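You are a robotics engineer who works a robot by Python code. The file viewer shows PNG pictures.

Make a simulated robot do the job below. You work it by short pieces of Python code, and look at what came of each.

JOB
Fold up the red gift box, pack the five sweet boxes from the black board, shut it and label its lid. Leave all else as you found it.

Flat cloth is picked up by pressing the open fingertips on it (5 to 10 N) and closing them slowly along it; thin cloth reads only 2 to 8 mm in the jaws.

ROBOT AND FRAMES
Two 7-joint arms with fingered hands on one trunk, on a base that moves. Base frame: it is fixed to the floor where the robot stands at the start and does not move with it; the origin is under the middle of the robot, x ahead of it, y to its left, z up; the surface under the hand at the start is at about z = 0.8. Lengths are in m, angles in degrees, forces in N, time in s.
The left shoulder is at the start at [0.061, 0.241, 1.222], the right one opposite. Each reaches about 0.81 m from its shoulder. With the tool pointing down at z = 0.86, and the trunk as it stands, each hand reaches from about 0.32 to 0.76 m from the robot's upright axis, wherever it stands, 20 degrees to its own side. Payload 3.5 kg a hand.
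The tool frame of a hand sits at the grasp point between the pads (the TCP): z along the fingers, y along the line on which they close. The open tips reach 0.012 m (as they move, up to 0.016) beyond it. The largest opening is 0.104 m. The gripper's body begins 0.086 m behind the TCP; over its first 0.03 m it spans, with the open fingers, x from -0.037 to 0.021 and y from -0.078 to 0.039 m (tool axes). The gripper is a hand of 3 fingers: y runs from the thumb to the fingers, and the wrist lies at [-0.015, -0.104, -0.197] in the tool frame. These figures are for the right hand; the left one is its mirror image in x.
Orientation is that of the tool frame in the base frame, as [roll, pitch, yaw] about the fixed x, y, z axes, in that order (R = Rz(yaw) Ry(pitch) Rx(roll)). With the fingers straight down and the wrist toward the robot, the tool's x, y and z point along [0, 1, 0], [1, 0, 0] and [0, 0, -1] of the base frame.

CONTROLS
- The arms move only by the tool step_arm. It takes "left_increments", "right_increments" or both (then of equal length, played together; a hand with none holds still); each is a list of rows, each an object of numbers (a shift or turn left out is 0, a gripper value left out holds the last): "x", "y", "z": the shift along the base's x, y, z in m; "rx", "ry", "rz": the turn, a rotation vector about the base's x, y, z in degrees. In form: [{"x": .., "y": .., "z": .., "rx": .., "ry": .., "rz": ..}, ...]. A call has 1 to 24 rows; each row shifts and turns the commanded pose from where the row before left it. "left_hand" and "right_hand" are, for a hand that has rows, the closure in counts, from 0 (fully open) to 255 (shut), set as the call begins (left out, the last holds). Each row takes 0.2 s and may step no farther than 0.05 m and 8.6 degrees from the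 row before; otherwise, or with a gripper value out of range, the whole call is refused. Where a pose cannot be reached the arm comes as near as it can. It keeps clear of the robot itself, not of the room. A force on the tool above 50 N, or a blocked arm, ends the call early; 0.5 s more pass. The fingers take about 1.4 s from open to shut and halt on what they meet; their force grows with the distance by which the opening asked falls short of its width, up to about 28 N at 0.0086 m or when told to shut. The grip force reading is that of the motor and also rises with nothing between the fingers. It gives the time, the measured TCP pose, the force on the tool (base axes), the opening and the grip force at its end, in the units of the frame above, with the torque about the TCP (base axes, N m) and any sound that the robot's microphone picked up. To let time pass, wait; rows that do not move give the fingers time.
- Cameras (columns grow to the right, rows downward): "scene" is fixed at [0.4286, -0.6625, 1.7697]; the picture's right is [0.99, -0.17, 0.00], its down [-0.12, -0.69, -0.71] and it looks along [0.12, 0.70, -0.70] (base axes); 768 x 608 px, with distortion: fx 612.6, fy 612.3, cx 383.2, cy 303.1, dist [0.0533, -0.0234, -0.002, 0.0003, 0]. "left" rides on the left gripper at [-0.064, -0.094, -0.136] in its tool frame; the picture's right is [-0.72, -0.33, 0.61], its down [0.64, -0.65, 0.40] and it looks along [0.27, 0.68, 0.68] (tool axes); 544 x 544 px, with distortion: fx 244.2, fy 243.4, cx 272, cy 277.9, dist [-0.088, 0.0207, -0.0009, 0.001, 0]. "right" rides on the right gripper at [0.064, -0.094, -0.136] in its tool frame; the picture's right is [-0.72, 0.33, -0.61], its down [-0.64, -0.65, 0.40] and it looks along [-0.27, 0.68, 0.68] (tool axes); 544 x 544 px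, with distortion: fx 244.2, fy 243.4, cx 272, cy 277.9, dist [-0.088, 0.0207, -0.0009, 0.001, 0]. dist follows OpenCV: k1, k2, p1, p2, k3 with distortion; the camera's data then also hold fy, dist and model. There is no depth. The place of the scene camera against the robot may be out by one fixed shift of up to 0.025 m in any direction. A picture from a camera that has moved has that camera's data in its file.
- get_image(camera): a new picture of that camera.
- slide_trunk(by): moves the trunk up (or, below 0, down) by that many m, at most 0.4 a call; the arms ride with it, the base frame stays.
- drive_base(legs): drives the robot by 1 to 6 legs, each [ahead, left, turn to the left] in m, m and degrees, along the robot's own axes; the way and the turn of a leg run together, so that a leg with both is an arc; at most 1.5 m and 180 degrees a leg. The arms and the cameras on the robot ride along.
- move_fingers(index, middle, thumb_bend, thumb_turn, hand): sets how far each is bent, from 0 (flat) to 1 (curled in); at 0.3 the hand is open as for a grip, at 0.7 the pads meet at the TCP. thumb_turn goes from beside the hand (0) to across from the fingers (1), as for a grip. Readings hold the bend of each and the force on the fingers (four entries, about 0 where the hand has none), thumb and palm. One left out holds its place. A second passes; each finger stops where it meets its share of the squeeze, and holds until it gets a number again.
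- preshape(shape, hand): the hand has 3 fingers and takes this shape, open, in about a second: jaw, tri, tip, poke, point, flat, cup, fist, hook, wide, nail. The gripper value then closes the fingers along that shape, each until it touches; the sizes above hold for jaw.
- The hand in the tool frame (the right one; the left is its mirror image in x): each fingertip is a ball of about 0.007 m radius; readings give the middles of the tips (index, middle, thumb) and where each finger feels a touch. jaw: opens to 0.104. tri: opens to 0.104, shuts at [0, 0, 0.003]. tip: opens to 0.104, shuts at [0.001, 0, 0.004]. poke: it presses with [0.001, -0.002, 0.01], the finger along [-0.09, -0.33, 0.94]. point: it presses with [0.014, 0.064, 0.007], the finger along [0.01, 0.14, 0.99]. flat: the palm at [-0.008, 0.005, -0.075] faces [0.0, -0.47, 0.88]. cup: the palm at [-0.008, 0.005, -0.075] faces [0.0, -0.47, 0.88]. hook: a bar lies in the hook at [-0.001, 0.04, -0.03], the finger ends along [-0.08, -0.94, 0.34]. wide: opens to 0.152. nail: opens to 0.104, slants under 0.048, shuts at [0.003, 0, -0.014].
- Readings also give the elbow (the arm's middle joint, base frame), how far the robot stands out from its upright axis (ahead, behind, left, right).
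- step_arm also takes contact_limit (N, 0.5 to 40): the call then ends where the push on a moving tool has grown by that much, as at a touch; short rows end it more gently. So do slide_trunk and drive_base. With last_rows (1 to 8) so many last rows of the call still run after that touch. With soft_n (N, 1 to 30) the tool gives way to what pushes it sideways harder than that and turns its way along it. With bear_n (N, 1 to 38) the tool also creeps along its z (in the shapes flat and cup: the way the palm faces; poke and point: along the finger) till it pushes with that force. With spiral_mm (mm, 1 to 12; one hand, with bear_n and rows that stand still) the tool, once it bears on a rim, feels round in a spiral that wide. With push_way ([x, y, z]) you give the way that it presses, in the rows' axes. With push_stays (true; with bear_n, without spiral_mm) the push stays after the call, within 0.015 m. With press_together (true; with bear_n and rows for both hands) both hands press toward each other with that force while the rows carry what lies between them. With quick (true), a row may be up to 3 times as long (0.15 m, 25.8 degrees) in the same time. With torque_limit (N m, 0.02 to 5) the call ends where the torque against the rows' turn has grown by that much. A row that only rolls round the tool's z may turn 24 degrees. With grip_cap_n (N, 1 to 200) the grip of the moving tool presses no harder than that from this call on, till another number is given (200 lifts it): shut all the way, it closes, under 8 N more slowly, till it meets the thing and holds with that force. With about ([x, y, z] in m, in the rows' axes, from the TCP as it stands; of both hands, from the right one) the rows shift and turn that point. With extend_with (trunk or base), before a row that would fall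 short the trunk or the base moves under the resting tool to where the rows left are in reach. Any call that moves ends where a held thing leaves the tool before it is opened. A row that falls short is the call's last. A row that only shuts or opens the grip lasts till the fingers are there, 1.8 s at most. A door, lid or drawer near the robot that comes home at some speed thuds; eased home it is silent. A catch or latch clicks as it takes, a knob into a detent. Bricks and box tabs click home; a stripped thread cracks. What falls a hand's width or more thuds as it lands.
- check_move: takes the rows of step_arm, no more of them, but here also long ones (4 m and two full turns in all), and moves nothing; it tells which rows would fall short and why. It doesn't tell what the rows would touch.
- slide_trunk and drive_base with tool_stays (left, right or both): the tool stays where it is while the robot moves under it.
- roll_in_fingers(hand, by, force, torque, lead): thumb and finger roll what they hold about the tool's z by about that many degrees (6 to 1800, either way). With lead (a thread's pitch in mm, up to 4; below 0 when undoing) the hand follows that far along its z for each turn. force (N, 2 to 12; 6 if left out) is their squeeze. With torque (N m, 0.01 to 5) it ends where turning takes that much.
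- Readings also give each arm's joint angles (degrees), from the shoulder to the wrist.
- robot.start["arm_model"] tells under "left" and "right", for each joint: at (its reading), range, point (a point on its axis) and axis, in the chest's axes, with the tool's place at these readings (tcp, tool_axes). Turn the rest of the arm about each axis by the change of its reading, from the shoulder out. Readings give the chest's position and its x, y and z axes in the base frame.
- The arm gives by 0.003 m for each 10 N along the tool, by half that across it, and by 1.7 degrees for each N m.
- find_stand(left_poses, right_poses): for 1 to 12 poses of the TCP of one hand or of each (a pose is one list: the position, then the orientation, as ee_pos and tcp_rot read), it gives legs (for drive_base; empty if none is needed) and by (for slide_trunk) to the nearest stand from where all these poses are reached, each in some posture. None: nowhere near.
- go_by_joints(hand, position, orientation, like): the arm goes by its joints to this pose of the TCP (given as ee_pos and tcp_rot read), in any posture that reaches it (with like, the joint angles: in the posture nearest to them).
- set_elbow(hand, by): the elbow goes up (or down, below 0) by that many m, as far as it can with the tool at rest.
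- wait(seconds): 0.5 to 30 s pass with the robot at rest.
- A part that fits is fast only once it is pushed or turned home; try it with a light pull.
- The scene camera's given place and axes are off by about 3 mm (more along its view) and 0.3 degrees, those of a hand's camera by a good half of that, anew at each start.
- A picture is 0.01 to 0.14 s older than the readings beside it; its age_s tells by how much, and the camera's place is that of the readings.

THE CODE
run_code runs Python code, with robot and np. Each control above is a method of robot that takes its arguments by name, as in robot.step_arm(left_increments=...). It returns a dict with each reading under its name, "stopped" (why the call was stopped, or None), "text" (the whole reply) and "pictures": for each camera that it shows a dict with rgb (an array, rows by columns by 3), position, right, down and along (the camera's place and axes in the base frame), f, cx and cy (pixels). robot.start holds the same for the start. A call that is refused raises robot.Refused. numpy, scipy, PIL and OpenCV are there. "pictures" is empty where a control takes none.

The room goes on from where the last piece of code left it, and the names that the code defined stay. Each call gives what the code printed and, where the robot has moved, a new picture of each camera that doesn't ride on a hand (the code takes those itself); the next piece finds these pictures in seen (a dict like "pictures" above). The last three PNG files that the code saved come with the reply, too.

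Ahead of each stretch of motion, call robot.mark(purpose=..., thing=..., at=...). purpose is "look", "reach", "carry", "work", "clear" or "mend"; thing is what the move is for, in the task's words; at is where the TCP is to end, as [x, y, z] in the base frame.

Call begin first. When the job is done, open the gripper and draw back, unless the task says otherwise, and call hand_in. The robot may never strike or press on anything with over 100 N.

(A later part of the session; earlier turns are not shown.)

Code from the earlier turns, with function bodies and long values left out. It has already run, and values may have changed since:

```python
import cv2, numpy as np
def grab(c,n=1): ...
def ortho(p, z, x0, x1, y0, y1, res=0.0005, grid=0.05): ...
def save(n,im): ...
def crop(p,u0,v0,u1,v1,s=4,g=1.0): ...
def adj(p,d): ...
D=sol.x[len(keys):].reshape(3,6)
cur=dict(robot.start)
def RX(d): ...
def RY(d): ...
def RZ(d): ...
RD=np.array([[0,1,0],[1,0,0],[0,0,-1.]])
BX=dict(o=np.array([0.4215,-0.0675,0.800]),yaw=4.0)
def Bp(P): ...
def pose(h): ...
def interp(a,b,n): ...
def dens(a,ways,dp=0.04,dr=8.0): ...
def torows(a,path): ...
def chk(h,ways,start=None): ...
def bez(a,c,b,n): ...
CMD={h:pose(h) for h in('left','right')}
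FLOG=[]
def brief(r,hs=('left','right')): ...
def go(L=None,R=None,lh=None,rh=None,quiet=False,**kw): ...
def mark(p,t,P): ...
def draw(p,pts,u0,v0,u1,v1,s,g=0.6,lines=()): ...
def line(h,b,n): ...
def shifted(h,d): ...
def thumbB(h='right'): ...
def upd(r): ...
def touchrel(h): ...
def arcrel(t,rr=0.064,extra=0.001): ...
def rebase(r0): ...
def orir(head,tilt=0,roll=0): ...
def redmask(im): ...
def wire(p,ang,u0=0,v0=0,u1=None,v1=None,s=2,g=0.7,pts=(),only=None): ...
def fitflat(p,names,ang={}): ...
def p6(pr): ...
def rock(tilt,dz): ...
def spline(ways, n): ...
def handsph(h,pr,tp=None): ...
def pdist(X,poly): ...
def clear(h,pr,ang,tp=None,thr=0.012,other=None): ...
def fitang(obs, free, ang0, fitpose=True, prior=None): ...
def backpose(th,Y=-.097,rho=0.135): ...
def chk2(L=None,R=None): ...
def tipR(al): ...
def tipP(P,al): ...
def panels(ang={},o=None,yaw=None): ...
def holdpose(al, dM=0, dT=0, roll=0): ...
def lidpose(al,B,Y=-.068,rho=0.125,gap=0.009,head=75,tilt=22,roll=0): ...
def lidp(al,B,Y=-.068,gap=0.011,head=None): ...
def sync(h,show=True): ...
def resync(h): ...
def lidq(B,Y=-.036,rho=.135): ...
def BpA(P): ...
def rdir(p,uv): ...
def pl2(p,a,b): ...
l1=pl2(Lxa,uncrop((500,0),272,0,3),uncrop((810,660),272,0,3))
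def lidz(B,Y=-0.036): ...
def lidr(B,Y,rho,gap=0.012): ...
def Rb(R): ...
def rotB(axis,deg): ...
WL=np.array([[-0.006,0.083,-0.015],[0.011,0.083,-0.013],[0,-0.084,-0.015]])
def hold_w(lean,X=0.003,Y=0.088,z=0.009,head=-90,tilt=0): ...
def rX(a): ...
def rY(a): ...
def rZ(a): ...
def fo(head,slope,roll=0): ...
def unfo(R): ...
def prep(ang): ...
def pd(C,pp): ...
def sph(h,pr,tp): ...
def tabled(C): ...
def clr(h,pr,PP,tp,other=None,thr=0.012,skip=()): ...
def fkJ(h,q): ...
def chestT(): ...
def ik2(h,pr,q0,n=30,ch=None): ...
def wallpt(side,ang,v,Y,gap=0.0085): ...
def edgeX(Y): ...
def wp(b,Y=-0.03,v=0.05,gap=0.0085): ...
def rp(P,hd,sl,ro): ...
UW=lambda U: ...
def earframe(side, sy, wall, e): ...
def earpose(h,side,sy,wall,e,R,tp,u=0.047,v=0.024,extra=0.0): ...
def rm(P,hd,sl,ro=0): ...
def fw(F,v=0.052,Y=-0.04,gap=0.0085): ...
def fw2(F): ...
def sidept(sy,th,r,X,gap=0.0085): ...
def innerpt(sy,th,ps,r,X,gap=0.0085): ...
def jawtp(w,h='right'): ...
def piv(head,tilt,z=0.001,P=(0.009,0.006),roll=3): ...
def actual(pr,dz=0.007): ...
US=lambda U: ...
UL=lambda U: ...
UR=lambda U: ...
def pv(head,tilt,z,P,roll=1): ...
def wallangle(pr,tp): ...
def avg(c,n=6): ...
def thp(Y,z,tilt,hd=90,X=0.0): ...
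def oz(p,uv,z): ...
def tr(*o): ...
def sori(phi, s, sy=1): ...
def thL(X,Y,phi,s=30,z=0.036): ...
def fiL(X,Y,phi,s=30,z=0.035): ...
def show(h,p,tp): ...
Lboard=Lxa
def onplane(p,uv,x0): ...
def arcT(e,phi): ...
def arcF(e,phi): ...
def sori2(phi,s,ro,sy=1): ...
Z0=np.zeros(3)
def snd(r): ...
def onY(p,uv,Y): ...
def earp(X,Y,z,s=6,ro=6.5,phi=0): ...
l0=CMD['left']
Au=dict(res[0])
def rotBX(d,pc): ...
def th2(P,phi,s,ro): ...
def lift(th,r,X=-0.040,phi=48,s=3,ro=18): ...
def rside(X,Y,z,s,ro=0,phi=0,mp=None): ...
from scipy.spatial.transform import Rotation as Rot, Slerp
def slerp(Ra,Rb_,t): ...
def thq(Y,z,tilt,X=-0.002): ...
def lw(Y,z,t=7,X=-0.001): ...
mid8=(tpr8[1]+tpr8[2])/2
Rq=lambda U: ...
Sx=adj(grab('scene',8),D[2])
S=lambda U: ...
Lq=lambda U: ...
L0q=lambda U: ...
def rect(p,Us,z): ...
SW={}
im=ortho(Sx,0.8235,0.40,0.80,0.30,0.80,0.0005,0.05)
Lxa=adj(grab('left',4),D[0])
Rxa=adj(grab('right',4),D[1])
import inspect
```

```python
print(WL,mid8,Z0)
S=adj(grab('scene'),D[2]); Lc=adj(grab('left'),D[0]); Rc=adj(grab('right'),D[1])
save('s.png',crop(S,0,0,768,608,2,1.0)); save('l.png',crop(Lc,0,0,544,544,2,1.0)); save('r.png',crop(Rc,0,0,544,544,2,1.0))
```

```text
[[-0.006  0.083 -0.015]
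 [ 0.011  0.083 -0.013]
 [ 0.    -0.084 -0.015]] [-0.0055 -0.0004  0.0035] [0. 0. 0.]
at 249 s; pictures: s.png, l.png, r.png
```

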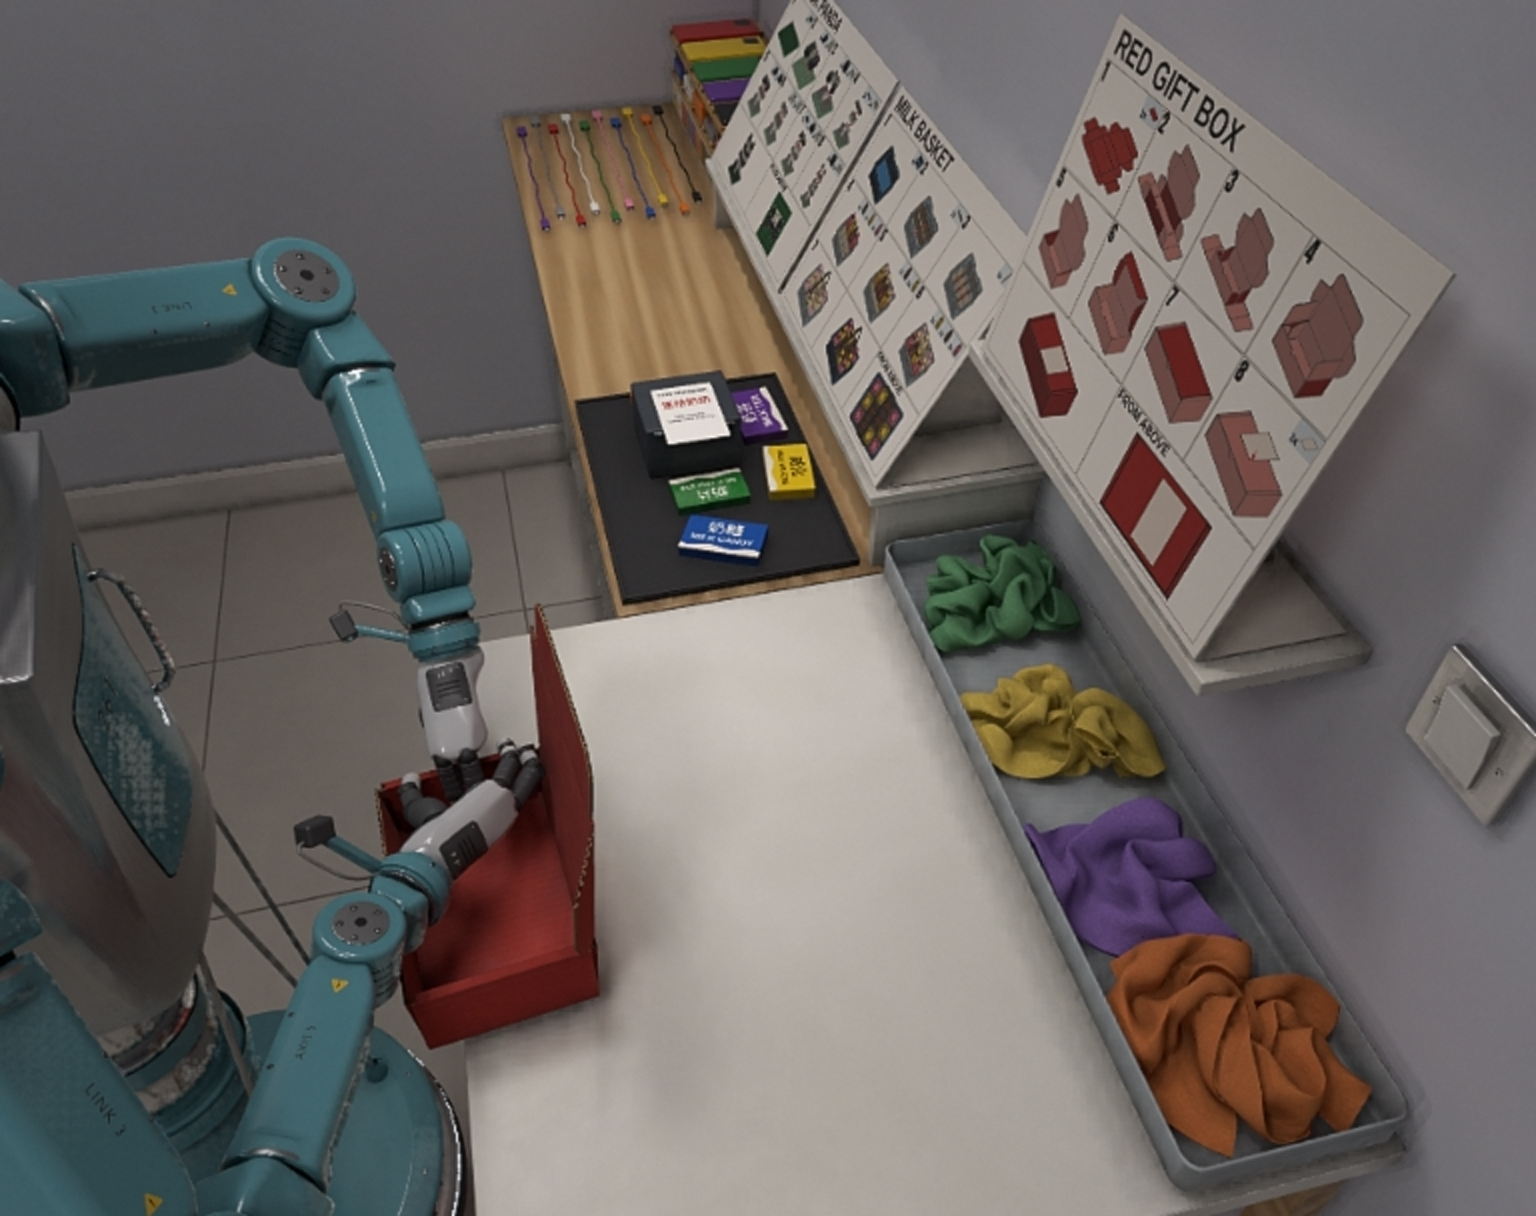

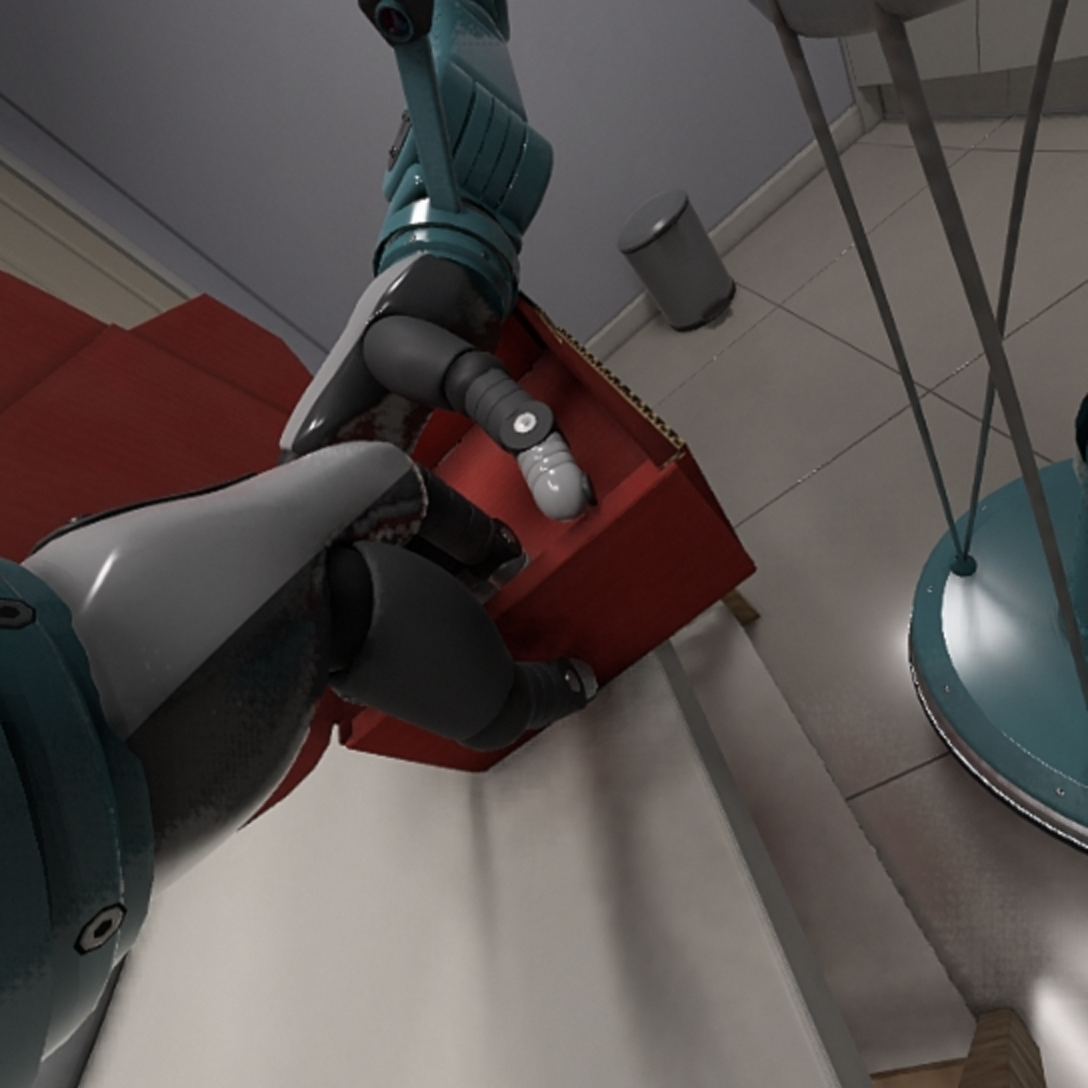

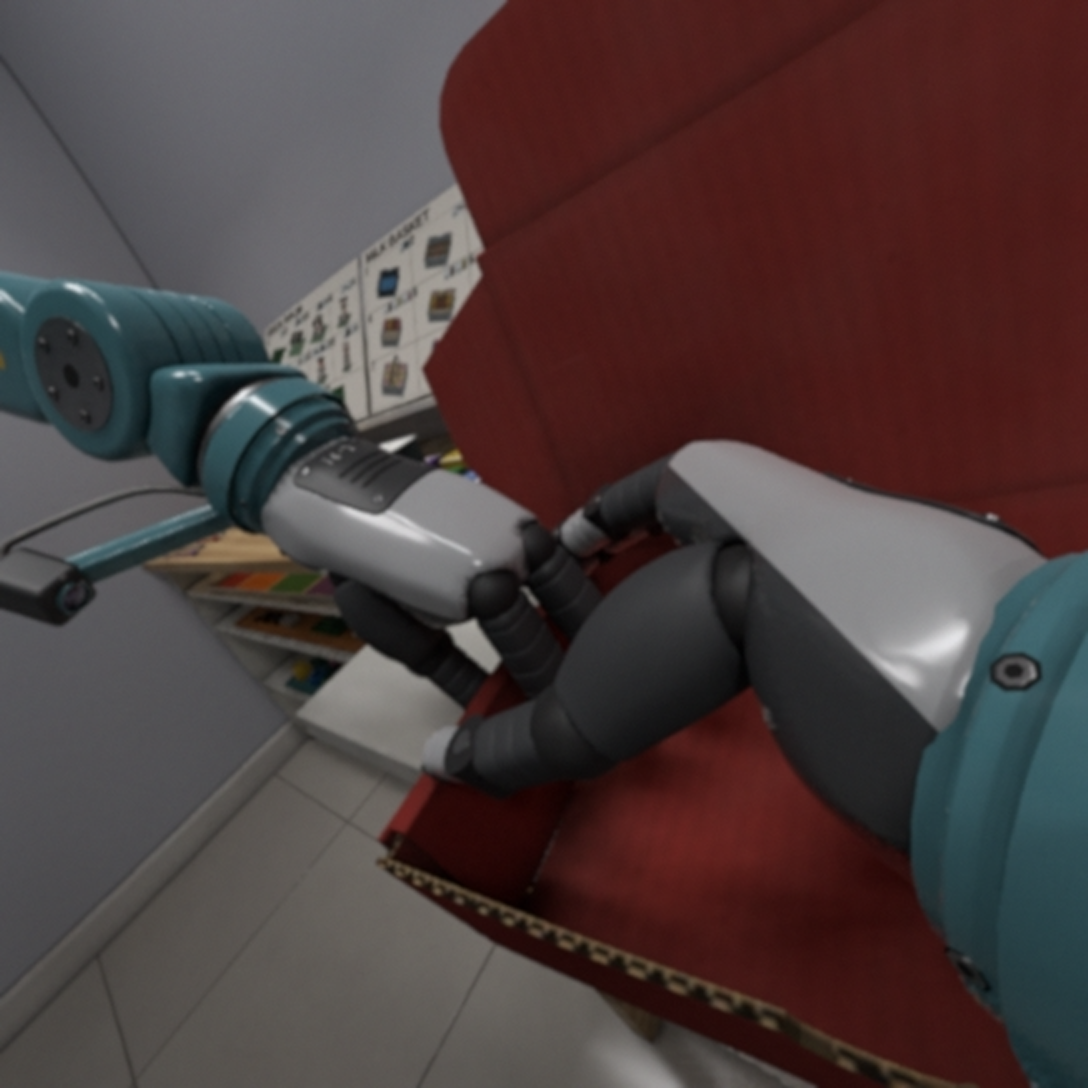

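```python
Rcur=Rc
def Rc(p): return np.array([p['right'],p['down'],p['along']])
import types
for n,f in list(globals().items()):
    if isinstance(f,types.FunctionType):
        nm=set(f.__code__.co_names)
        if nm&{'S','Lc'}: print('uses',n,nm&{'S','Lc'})
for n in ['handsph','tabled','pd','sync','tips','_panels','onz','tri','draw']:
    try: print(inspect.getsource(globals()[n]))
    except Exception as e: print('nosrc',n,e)
print(cur['stands out'],cur['robot x, y, heading'],cur['chest position'],cur['chest axes'])
for nm,p,uv in [('Lleft foot',Lboard,(268,978)),('Lright foot',Lboard,(690,1045)),('shelf a',Lboard,(290,950)),('shelf b',Lboard,(710,1010)),('rfoot',Lc,(750,618)),('rim',Lc,(910,650)),('lfoot top',Lc,(1000,1012))]:
    print(nm,[oz(p,(np.array(uv)+0.5)/2-0.5,z).round(3) for z in (0,0.1,0.2)])
save('lb.png',crop(Lboard,0,0,544,544,2,0.8))
```

```text
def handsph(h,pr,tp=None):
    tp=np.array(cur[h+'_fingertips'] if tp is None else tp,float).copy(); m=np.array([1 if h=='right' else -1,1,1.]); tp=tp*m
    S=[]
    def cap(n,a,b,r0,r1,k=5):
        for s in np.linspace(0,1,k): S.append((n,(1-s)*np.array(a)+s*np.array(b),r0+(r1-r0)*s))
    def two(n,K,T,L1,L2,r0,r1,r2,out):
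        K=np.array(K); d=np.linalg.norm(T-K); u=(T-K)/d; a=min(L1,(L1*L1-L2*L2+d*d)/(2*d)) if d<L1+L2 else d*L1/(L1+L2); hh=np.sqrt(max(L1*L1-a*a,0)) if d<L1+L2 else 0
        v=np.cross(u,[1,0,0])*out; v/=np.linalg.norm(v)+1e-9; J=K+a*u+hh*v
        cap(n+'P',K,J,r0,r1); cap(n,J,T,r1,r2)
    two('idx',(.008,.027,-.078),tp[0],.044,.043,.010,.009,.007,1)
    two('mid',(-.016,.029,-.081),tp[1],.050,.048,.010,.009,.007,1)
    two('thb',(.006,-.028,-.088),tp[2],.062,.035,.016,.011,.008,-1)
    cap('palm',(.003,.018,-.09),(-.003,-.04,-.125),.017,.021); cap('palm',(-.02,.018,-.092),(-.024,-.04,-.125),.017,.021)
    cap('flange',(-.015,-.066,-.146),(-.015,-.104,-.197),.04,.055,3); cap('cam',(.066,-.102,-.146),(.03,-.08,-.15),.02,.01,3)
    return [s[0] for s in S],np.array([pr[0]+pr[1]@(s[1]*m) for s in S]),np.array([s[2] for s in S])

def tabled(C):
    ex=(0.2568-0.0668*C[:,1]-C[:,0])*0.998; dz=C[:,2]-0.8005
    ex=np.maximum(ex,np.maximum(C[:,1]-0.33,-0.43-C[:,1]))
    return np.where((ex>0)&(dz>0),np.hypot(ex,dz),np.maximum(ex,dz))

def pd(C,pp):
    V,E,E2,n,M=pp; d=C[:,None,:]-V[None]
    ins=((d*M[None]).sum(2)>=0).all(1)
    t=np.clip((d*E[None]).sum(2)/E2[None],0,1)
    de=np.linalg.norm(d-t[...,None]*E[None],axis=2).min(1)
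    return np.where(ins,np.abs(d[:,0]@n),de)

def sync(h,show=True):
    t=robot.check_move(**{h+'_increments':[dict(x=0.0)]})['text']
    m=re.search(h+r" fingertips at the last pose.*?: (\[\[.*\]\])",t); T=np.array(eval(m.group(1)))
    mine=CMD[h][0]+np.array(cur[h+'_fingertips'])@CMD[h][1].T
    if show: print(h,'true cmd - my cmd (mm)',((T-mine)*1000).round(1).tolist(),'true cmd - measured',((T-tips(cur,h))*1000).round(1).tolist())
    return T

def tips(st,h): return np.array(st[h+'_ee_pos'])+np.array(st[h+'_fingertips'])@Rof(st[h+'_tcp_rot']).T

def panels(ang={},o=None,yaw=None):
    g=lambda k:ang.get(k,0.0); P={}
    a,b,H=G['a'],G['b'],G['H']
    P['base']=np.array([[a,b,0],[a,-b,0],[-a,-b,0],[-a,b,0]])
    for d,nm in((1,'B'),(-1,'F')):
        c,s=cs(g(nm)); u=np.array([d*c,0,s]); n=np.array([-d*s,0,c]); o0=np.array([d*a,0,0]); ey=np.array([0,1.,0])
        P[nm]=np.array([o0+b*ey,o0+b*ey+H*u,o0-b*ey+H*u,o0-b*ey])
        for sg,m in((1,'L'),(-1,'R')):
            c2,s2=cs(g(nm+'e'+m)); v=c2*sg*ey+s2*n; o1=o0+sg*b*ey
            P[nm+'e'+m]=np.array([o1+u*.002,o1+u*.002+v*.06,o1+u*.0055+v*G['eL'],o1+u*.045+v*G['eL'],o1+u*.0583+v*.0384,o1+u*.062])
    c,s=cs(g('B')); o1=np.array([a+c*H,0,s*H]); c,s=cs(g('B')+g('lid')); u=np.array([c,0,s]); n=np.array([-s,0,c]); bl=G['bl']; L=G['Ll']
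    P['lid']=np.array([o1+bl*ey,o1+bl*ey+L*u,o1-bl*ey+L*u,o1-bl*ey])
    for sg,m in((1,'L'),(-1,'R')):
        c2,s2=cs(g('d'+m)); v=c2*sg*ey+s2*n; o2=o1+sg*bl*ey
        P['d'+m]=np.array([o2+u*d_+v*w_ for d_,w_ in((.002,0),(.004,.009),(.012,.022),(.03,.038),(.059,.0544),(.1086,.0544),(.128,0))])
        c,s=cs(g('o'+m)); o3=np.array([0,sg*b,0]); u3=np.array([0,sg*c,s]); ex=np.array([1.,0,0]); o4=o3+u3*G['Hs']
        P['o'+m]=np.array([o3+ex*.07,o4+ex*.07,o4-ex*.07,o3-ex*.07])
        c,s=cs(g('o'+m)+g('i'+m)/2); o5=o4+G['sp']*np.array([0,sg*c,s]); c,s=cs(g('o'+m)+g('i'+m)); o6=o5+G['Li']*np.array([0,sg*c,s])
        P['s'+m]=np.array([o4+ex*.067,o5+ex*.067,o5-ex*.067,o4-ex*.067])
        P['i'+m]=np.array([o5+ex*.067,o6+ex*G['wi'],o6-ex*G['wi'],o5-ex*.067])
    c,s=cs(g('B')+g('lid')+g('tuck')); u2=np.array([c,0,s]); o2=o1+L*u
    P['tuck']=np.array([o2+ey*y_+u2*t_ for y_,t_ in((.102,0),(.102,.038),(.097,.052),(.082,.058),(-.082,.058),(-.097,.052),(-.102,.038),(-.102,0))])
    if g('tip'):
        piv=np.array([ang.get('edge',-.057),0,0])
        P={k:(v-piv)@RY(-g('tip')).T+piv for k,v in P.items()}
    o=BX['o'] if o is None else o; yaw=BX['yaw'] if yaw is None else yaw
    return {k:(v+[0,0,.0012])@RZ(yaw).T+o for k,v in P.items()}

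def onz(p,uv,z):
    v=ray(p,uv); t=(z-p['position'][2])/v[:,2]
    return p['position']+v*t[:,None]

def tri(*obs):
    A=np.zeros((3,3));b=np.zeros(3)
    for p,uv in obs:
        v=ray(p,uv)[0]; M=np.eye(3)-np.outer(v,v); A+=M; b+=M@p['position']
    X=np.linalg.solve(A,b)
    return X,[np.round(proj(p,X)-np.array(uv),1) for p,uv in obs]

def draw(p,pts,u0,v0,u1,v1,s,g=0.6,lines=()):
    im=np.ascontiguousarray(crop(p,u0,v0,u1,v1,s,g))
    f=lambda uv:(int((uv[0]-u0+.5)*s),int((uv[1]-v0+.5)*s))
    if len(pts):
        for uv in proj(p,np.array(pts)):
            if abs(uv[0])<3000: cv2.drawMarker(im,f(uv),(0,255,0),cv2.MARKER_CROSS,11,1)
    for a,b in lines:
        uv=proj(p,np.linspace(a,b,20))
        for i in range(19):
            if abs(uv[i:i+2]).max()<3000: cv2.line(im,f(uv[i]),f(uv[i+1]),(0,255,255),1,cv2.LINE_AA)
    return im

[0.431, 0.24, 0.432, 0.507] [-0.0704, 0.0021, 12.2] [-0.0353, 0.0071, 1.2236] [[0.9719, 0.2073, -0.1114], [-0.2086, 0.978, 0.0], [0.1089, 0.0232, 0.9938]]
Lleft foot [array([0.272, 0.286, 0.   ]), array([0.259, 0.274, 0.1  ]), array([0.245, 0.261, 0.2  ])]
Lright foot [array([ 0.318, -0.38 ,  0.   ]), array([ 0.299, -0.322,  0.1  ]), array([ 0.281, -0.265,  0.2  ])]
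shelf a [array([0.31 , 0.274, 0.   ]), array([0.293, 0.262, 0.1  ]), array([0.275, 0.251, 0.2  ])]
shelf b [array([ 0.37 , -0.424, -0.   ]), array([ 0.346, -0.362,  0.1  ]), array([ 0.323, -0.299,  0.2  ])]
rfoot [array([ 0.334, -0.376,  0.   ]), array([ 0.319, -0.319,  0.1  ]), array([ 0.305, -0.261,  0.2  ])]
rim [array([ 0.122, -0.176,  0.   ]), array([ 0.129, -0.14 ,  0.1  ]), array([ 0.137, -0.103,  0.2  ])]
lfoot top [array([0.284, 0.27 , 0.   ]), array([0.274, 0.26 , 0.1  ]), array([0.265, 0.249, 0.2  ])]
at 249 s; pictures: lb.png
```

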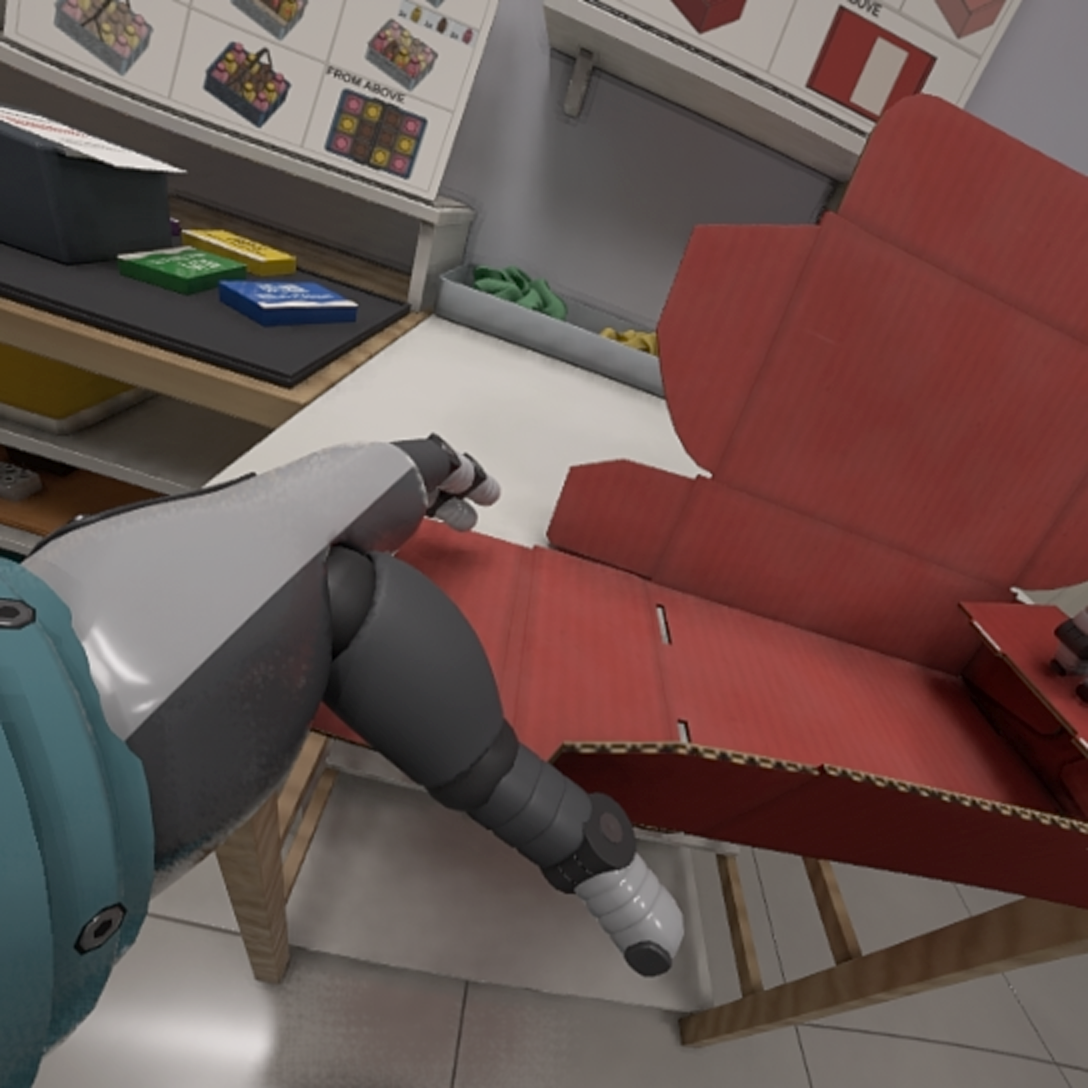

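```python
print(RD)
def wori(head,tilt=0,lean=0): return RZ(head)@RY(-tilt)@RX(lean)@RD
def P6(p,R): return [float(v) for v in p]+[float(v) for v in Rot.from_matrix(R).as_euler('xyz',degrees=True)]
picks=[((0.569,0.411,0.803),-21),((0.565,0.501,0.803),6),((0.667,0.525,0.803),86),((0.647,0.648,0.803),96),((0.535,0.695,0.803),4)]
for extra in ([],[((0.46,0.10,0.80),-100),((0.39,0.10,0.80),80)]):
    r=robot.find_stand(left_poses=[P6(np.array(p)+[0,0,0.02],wori(h)) for p,h in picks+extra])
    print(r['text'])
```

```text
[[ 0.  1.  0.]
 [ 1.  0.  0.]
 [ 0.  0. -1.]]
legs: [[0.15, 0.375, 0.0], [0.0, 0.0, -30.0]]
by: -0.2
legs: [[0.075, 0.225, 0.0], [0.0, 0.0, -30.0]]
by: -0.2
at 249 s; pictures: scene
```

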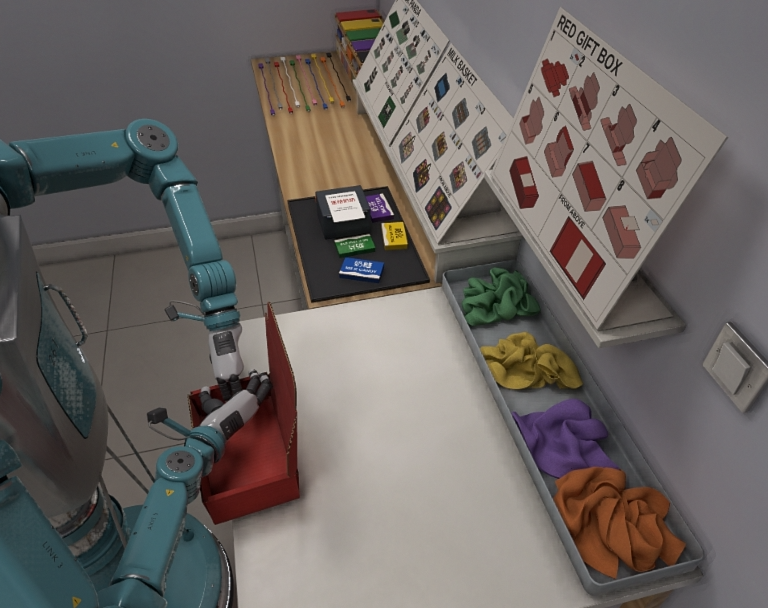

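```python
c0,R0c=chestT(); bx,by_,bh=cur['robot x, y, heading']
crel=RZ(-bh)@(c0-np.array([bx,by_,0])); Rrel=RZ(-bh)@R0c
print(crel,Rrel.round(3))
def chestAt(x,y,hd,dz=0): return (np.array([x,y,dz])+RZ(hd)@crel, RZ(hd)@Rrel)
seedsL=[[25,10,-14,120,-9,-100,8],[60,30,-60,90,-40,-50,60],[86,28,-119,106,-96,19,161],[50,20,0,70,0,-60,-90],[60,60,-60,80,60,-60,-90],[50,20,30,70,-60,-60,0]]
def best(h,pr,ch,seeds):
    o=[]
    for s in seeds:
        q,e,el,wr=ik2(h,pr,s,60,ch); o.append((e,q,el))
    return o
for st in [(-0.015,0.25,-20,0),(-0.015,0.25,-20,-0.08),(-0.015,0.25,-25,-0.05),(-0.02,0.30,-30,-0.05)]:
    ch=chestAt(*st); sh=ch[0]+ch[1]@np.array([0.02,0.2405,0]); print(st,'shoulder',sh.round(3))
    for p,hd in picks:
        pr=(np.array(p)+[0,0,0.0],wori(hd)); wr=pr[0]+pr[1]@np.array([0.015,-0.104,-0.197])
        o=best('left',pr,ch,seedsL[:3]); e,q,el=min(o,key=lambda t:round(t[0],3))
        print('  ',p,hd,'d',np.linalg.norm(wr-sh).round(3),'err',round(e,4),q.round(0))
```

```text
[ 0.03536392 -0.00253042  1.2236    ] [[ 0.994  0.003  0.111]
 [-0.003  1.    -0.   ]
 [-0.111  0.     0.994]]
(-0.015, 0.25, -20, 0) shoulder [0.119 0.454 1.221]
   (0.569, 0.411, 0.803) -21 d 0.421 err 0.0 [ 13.  21.   5.  99.  23. -70.  -3.]
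   (0.565, 0.501, 0.803) 6 d 0.41 err 0.0 [  8.  19.  15. 102.   9. -72.  16.]
   (0.667, 0.525, 0.803) 86 d 0.571 err 0.0 [ 57.  10.  19.  34. -45. -84.  91.]
   (0.647, 0.648, 0.803) 96 d 0.576 err 0.0002 [ 56.  22.  26.  30. -44. -81.  90.]
   (0.535, 0.695, 0.803) 4 d 0.456 err 0.0001 [ -5.  34.  37.  89.  39. -62.  -8.]
(-0.015, 0.25, -20, -0.08) shoulder [0.119 0.454 1.141]
   (0.569, 0.411, 0.803) -21 d 0.385 err 0.0003 [ 18.  20.  10. 109.  23. -86.  -3.]
   (0.565, 0.501, 0.803) 6 d 0.373 err 0.0 [ 14.  19.  19. 112.  10. -88.  12.]
   (0.667, 0.525, 0.803) 86 d 0.545 err 0.0 [ 56.   9.  19.  53. -46. -97.  79.]
   (0.647, 0.648, 0.803) 96 d 0.55 err 0.0001 [ 55.  20.  26.  50. -44. -95.  78.]
   (0.535, 0.695, 0.803) 4 d 0.423 err 0.0001 [  1.  34.  45.  99.  37. -79.  -8.]
(-0.015, 0.25, -25, -0.05) shoulder [0.136 0.442 1.171]
   (0.569, 0.411, 0.803) -21 d 0.382 err 0.0 [  9.  23.  15. 110.  25. -80.  -2.]
   (0.565, 0.501, 0.803) 6 d 0.372 err 0.0 [  5.  21.  25. 112.  12. -82.  15.]
   (0.667, 0.525, 0.803) 86 d 0.537 err 0.0 [ 49.  12.  24.  57. -45. -95.  79.]
   (0.647, 0.648, 0.803) 96 d 0.544 err 0.0001 [ 48.  23.  32.  53. -42. -93.  78.]
   (0.535, 0.695, 0.803) 4 d 0.429 err 0.0 [-10.  33.  50.  97.  41. -72.  -8.]
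(-0.02, 0.3, -30, -0.05) shoulder [0.147 0.478 1.171]
   (0.569, 0.411, 0.803) -21 d 0.372 err 0.0 [  8.  21.  15. 112.  20. -81.   3.]
   (0.565, 0.501, 0.803) 6 d 0.358 err 0.0 [  3.  19.  24. 116.   8. -84.  20.]
   (0.667, 0.525, 0.803) 86 d 0.529 err 0.0 [ 47.  12.  25.  61. -46. -99.  81.]
   (0.647, 0.648, 0.803) 96 d 0.528 err 0.0 [ 43.  21.  35.  61. -43. -97.  78.]
   (0.535, 0.695, 0.803) 4 d 0.4 err 0.0 [-15.  28.  53. 105.  38. -73.  -2.]
at 249 s; pictures: none, as the robot has not moved
```

```python
PP=prep(Au)
tpR=np.array(cur['right_fingertips']); tpL=np.array(cur['left_fingertips'])
r0=pose('right'); RB=RZ(BX['yaw'])
w1=(r0[0]+RB@[0,-0.004,0.012],r0[1]); w2=(r0[0]+RB@[-0.012,-0.06,0.04],r0[1])
w3=rside(-0.04,-0.13,0.14,25,0,0,mid8); w4=rside(0.03,-0.16,0.13,25,0,0,mid8)
w3=rside(-0.045,-0.10,0.14,25,0,0,mid8); w4=rside(0.0,-0.20,0.14,25,0,0,mid8)
pR=[w1]+spline([w1,w2,w3,w4],10)
oth=sph('left',pose('left'),tpL)[1:]
for p in pR: print(Bp(p[0]).round(3),clr('right',p,PP,tpR,oth,0.012))
l0=CMD['left']; l1=(l0[0]+RZ(12.2)@np.array([0.107,0.10,0.0]),l0[1])
print(chk2(L=dens(l0,[l1])))
print(chk2(R=pR))
print([ (np.round(b,2).tolist(),np.round(t,3).tolist(),w) for h,s,b,t,w in FLOG if s=='wide' and h=='left'][:40])
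```

```text
Traceback (most recent call last):
  File "code184", line 9, in <module>
    for p in pR: print(Bp(p[0]).round(3),clr('right',p,PP,tpR,oth,0.012))
                                         ~~~^^^^^^^^^^^^^^^^^^^^^^^^^^^^
  File "code75", line 37, in clr
    if other is not None: L['HAND']=(np.linalg.norm(C[:,None]-other[1][None],axis=2)-other[2][None]).min(1)-r
                                                    ~~~~~~~~~^~~~~~~~~~~~~~~
ValueError: operands could not be broadcast together with shapes (46,1,3) (1,46)
at 249 s; pictures: none, as the robot has not moved
```

```python
oth=sph('left',pose('left'),tpL)
for p in pR: print(Bp(p[0]).round(3),clr('right',p,PP,tpR,oth,0.012))
l0=CMD['left']; l1=(l0[0]+RZ(12.2)@np.array([0.107,0.10,0.0]),l0[1])
print(chk2(L=dens(l0,[l1])))
print(chk2(R=pR))
seenw=set()
for h,s,b,t,w in FLOG:
    if h=='left' and round(w,2) not in seenw and b[3]>0.9:
        seenw.add(round(w,2)); print(s,np.round(b,2).tolist(),np.round(t,4).tolist(),w)
```

```text
[-0.001  0.102  0.085] {'midP-lid': 8, 'mid-lid': 8, 'thb-oL': 11, 'mid-sL': 10, 'thb-sL': 9, 'mid-iL': 10, 'thb-iL': 9, 'idx-HAND': 9}
[-0.006  0.08   0.098] {'idx-HAND': 6}
[-0.012  0.052  0.111] {}
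[-0.018  0.021  0.122] {}
[-0.026 -0.012  0.132] {}
[-0.034 -0.046  0.14 ] {}
[-0.041 -0.08   0.146] {}
[-0.045 -0.114  0.146] {}
[-0.033 -0.147  0.146] {}
[-0.015 -0.178  0.146] {}
[ 0.    -0.201  0.146] {}
every row is in reach
left fingertips at the last pose, as now bent (base frame): [[0.354, 0.187, 0.824], [0.37, 0.187, 0.825], [0.357, 0.208, 0.824]]
every row is in reach
right fingertips at the last pose, as now bent (base frame): [[0.371, -0.22, 0.95], [0.378, -0.225, 0.942], [0.286, -0.235, 0.952]]
jaw [0.38, 0.37, 0.38, 0.98] [[-0.0061, 0.0489, 0.0038], [0.011, 0.0485, 0.0037], [0.0008, -0.0501, 0.0026]] 0.0834
jaw [0.32, 0.29, 0.37, 0.97] [[-0.0057, 0.058, 0.0019], [0.011, 0.0605, 0.0028], [0.0001, -0.0609, 0.0001]] 0.0931
jaw [0.32, 0.3, 0.35, 0.97] [[-0.006, 0.056, 0.0035], [0.0111, 0.0587, 0.0035], [-0.0001, -0.059, 0.0014]] 0.0961
wide [0.14, 0.16, 0.0, 1.0] [[-0.0055, 0.0828, -0.0147], [0.0112, 0.0831, -0.0131], [-0.0005, -0.0836, -0.0149]] 0.1515
fingers [0.14, 0.16, 0.05, 1.0] [[-0.0065, 0.0825, -0.0152], [0.0116, 0.0829, -0.0136], [0.0154, -0.0538, -0.0019]] 0.1233
fingers [0.14, 0.15, 0.16, 1.0] [[-0.0065, 0.0825, -0.0152], [0.0093, 0.0829, -0.0127], [0.0337, -0.0411, -0.0081]] 0.1142
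wide [0.44, 0.38, 0.44, 0.98] [[-0.006, 0.0411, 0.0042], [0.0076, 0.0497, 0.0021], [-0.0018, -0.0403, 0.0028]] 0.0713
wide [0.48, 0.47, 0.49, 0.99] [[-0.0063, 0.0363, 0.0041], [0.0095, 0.0365, 0.004], [-0.002, -0.0339, 0.0032]] 0.0567
wide [0.55, 0.55, 0.54, 1.0] [[-0.007, 0.0275, 0.0038], [0.0115, 0.0269, 0.0037], [-0.0006, -0.0281, 0.0038]] 0.0395
wide [0.6, 0.58, 0.6, 1.0] [[-0.0055, 0.0205, 0.0032], [0.0105, 0.0243, 0.0035], [0.0004, -0.0177, 0.0013]] 0.0301
wide [0.61, 0.61, 0.62, 1.0] [[-0.0066, 0.018, 0.0035], [0.0116, 0.0187, 0.0027], [-0.0005, -0.0132, 0.0024]] 0.0223
wide [0.69, 0.69, 0.66, 1.0] [[-0.0058, 0.01, 0.0031], [0.0103, 0.01, 0.0018], [0.0006, -0.0085, 0.0006]] 0.0102
at 249 s; pictures: scene
```

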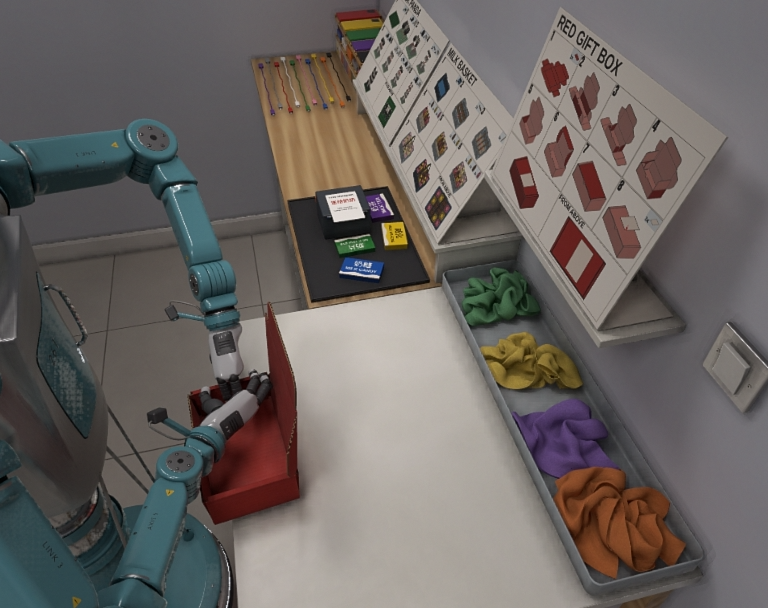

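```python
mark('clear','red gift box, left side wall',pR[-1][0])
w1=(r0[0]+RB@[0,-0.006,0.010],r0[1])
pR=spline([CMD['right'],w1,w2,w3,w4],12)
r=go(R=pR,rh=45)
brief(cur,['left'])
```

```text
right joints allow a turn about the tool's z of: [10.0, -310.0]
R B [-0.0015 -0.2009  0.1469] rot [-179.7, -65.0, 99.8] F [0.2, 0.6, -0.1] w 0.0849 gf 0.1 ff [0.1, 0.0, 0.0, 0.0, 0.1, 0.0] q [-50  67  26 112 -26  34 150]
   tipsB [[0.0479, -0.1951, 0.1504], [0.049, -0.2023, 0.1355], [-0.0517, -0.1982, 0.1466]] bend [0.37, 0.37, 0.38, 0.98] cmd-meas [ 0.0019  0.0004 -0.0004]
right joints allow a turn about the tool's z of: [10.0, -310.0]
L B [-0.0019  0.1153  0.0274] rot [174.1, 0.0, 9.8] F [0.7, 0.1, 1.8] w 0.0109 gf 6.4 ff [4.3, 0.1, 0.1, 0.0, 4.2, 0.0] q [  86   28 -119  106  -96   19  161]
   tipsB [[-0.008, 0.1063, 0.0244], [0.0083, 0.1032, 0.0262], [-0.0017, 0.1265, 0.0245]] bend [0.69, 0.67, 0.66, 1.0] cmd-meas [ 0.0011 -0.0008 -0.0014]
at 252 s; pictures: scene
```

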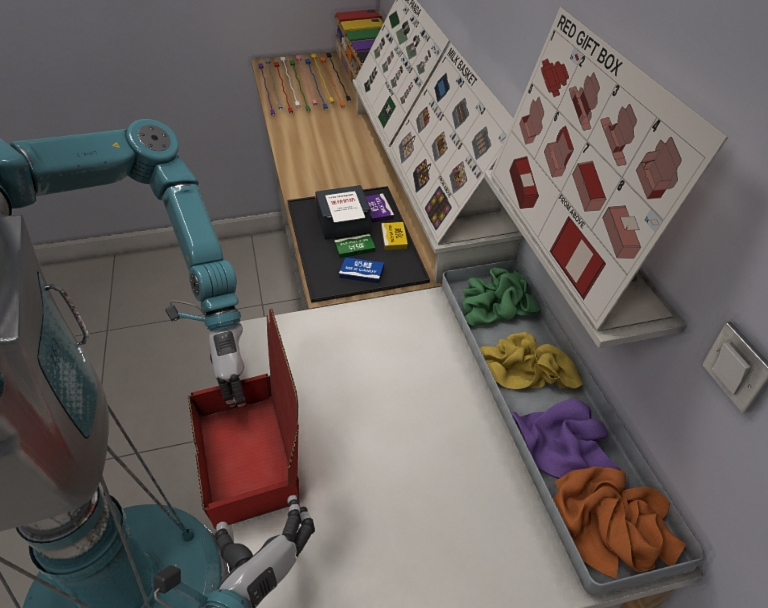

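```python
l0=CMD['left']; Lb0=pose('left')
l1=(l0[0]+RZ(12.2)@np.array([0.105,0.10,0.0018]),l0[1])
mark('carry','red gift box',l1[0])
pL=[(l0[0]+[0,0,0.001],l0[1])]+spline([(l0[0]+[0,0,0.001],l0[1]),l1],8)
r=go(L=pL,lh=255,grip_cap_n=15)
BXold=dict(o=BX['o'].copy(),yaw=BX['yaw'])
d=pose('left')[0]-Lb0[0]; BX['o']=BX['o']+[d[0],d[1],0]
Sx=adj(grab('scene'),D[2]); save('s.png',wire(Sx,Au,150,230,420,560,4))
print(cur['robot x, y, heading'],cur['chest position'],cur['stands out'])
```

```text
left joints allow a turn about the tool's z of: [280.0, -20.0]
L B [0.0981 0.2194 0.0279] rot [174.1, 0.0, 9.7] F [-0.6, 1.2, 1.0] w 0.0072 gf 15.1 ff [8.7, 4.4, 0.0, 0.1, 13.6, 0.0] q [  77   38 -100   84  -60   41  111]
   tipsB [[0.0908, 0.2102, 0.0248], [0.1091, 0.2068, 0.0262], [0.0992, 0.2282, 0.0246]] bend [0.69, 0.67, 0.68, 1.0] cmd-meas [ 0.0019 -0.0006 -0.0001]
[-0.0704, 0.0021, 12.2] [-0.0318, 0.0087, 1.2253] [0.533, 0.24, 0.475, 0.589]
at 255 s; pictures: scene, s.png
```

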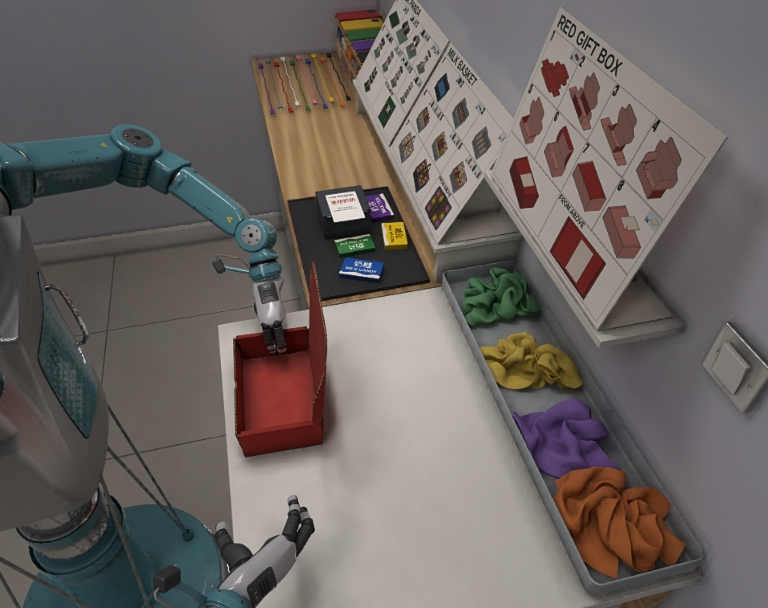

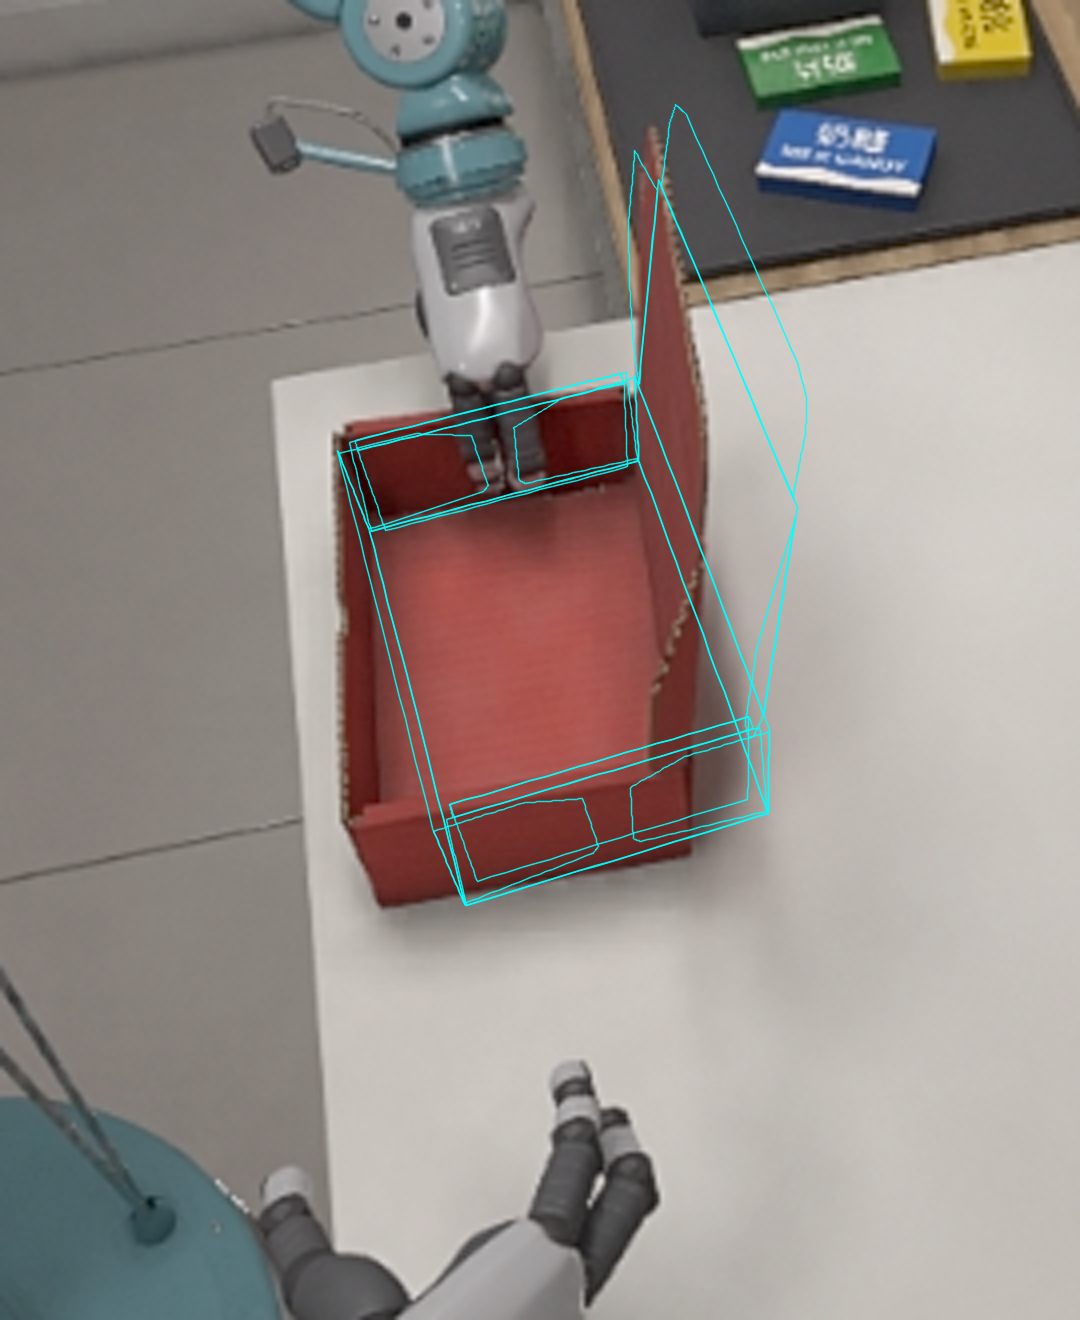

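```python
def Ucrop(U,u0,v0,s): return np.array([u0+(U[0]+.5)/s-.5,v0+(U[1]+.5)/s-.5])
u=lambda U:Ucrop(U,150,230,4)
obs=[(Sx,'base',2,u((382,907))),(Sx,'base',1,u((692,855))),(Sx,'F',2,u((345,822))),(Sx,'F',1,u((336,436)))]
a_,o_,y_=fitang(obs,['F'],Au,True)
BX['o']=o_;BX['yaw']=y_
Lx=adj(grab('left'),D[0]); Rx=adj(grab('right'),D[1])
save('s.png',wire(Sx,Au,200,240,360,470,5)); save('l.png',wire(Lx,Au)); save('r.png',wire(Rx,Au))
```

```text
{'B': 87.0, 'lid': -6.0, 'BeL': 90.0, 'BeR': 92.0, 'dR': 31.6, 'dL': -5.1, 'tuck': -1.6, 'F': 85.9, 'FeR': 92.0, 'FeL': 90.0, 'oR': 90.0, 'iR': 180.0, 'oL': 90.0, 'iL': 180.0} [0.3586 0.0804 0.8005] 0.89 res [0.7 0.8 1.3 0.5]
at 255 s; pictures: s.png, l.png, r.png
```

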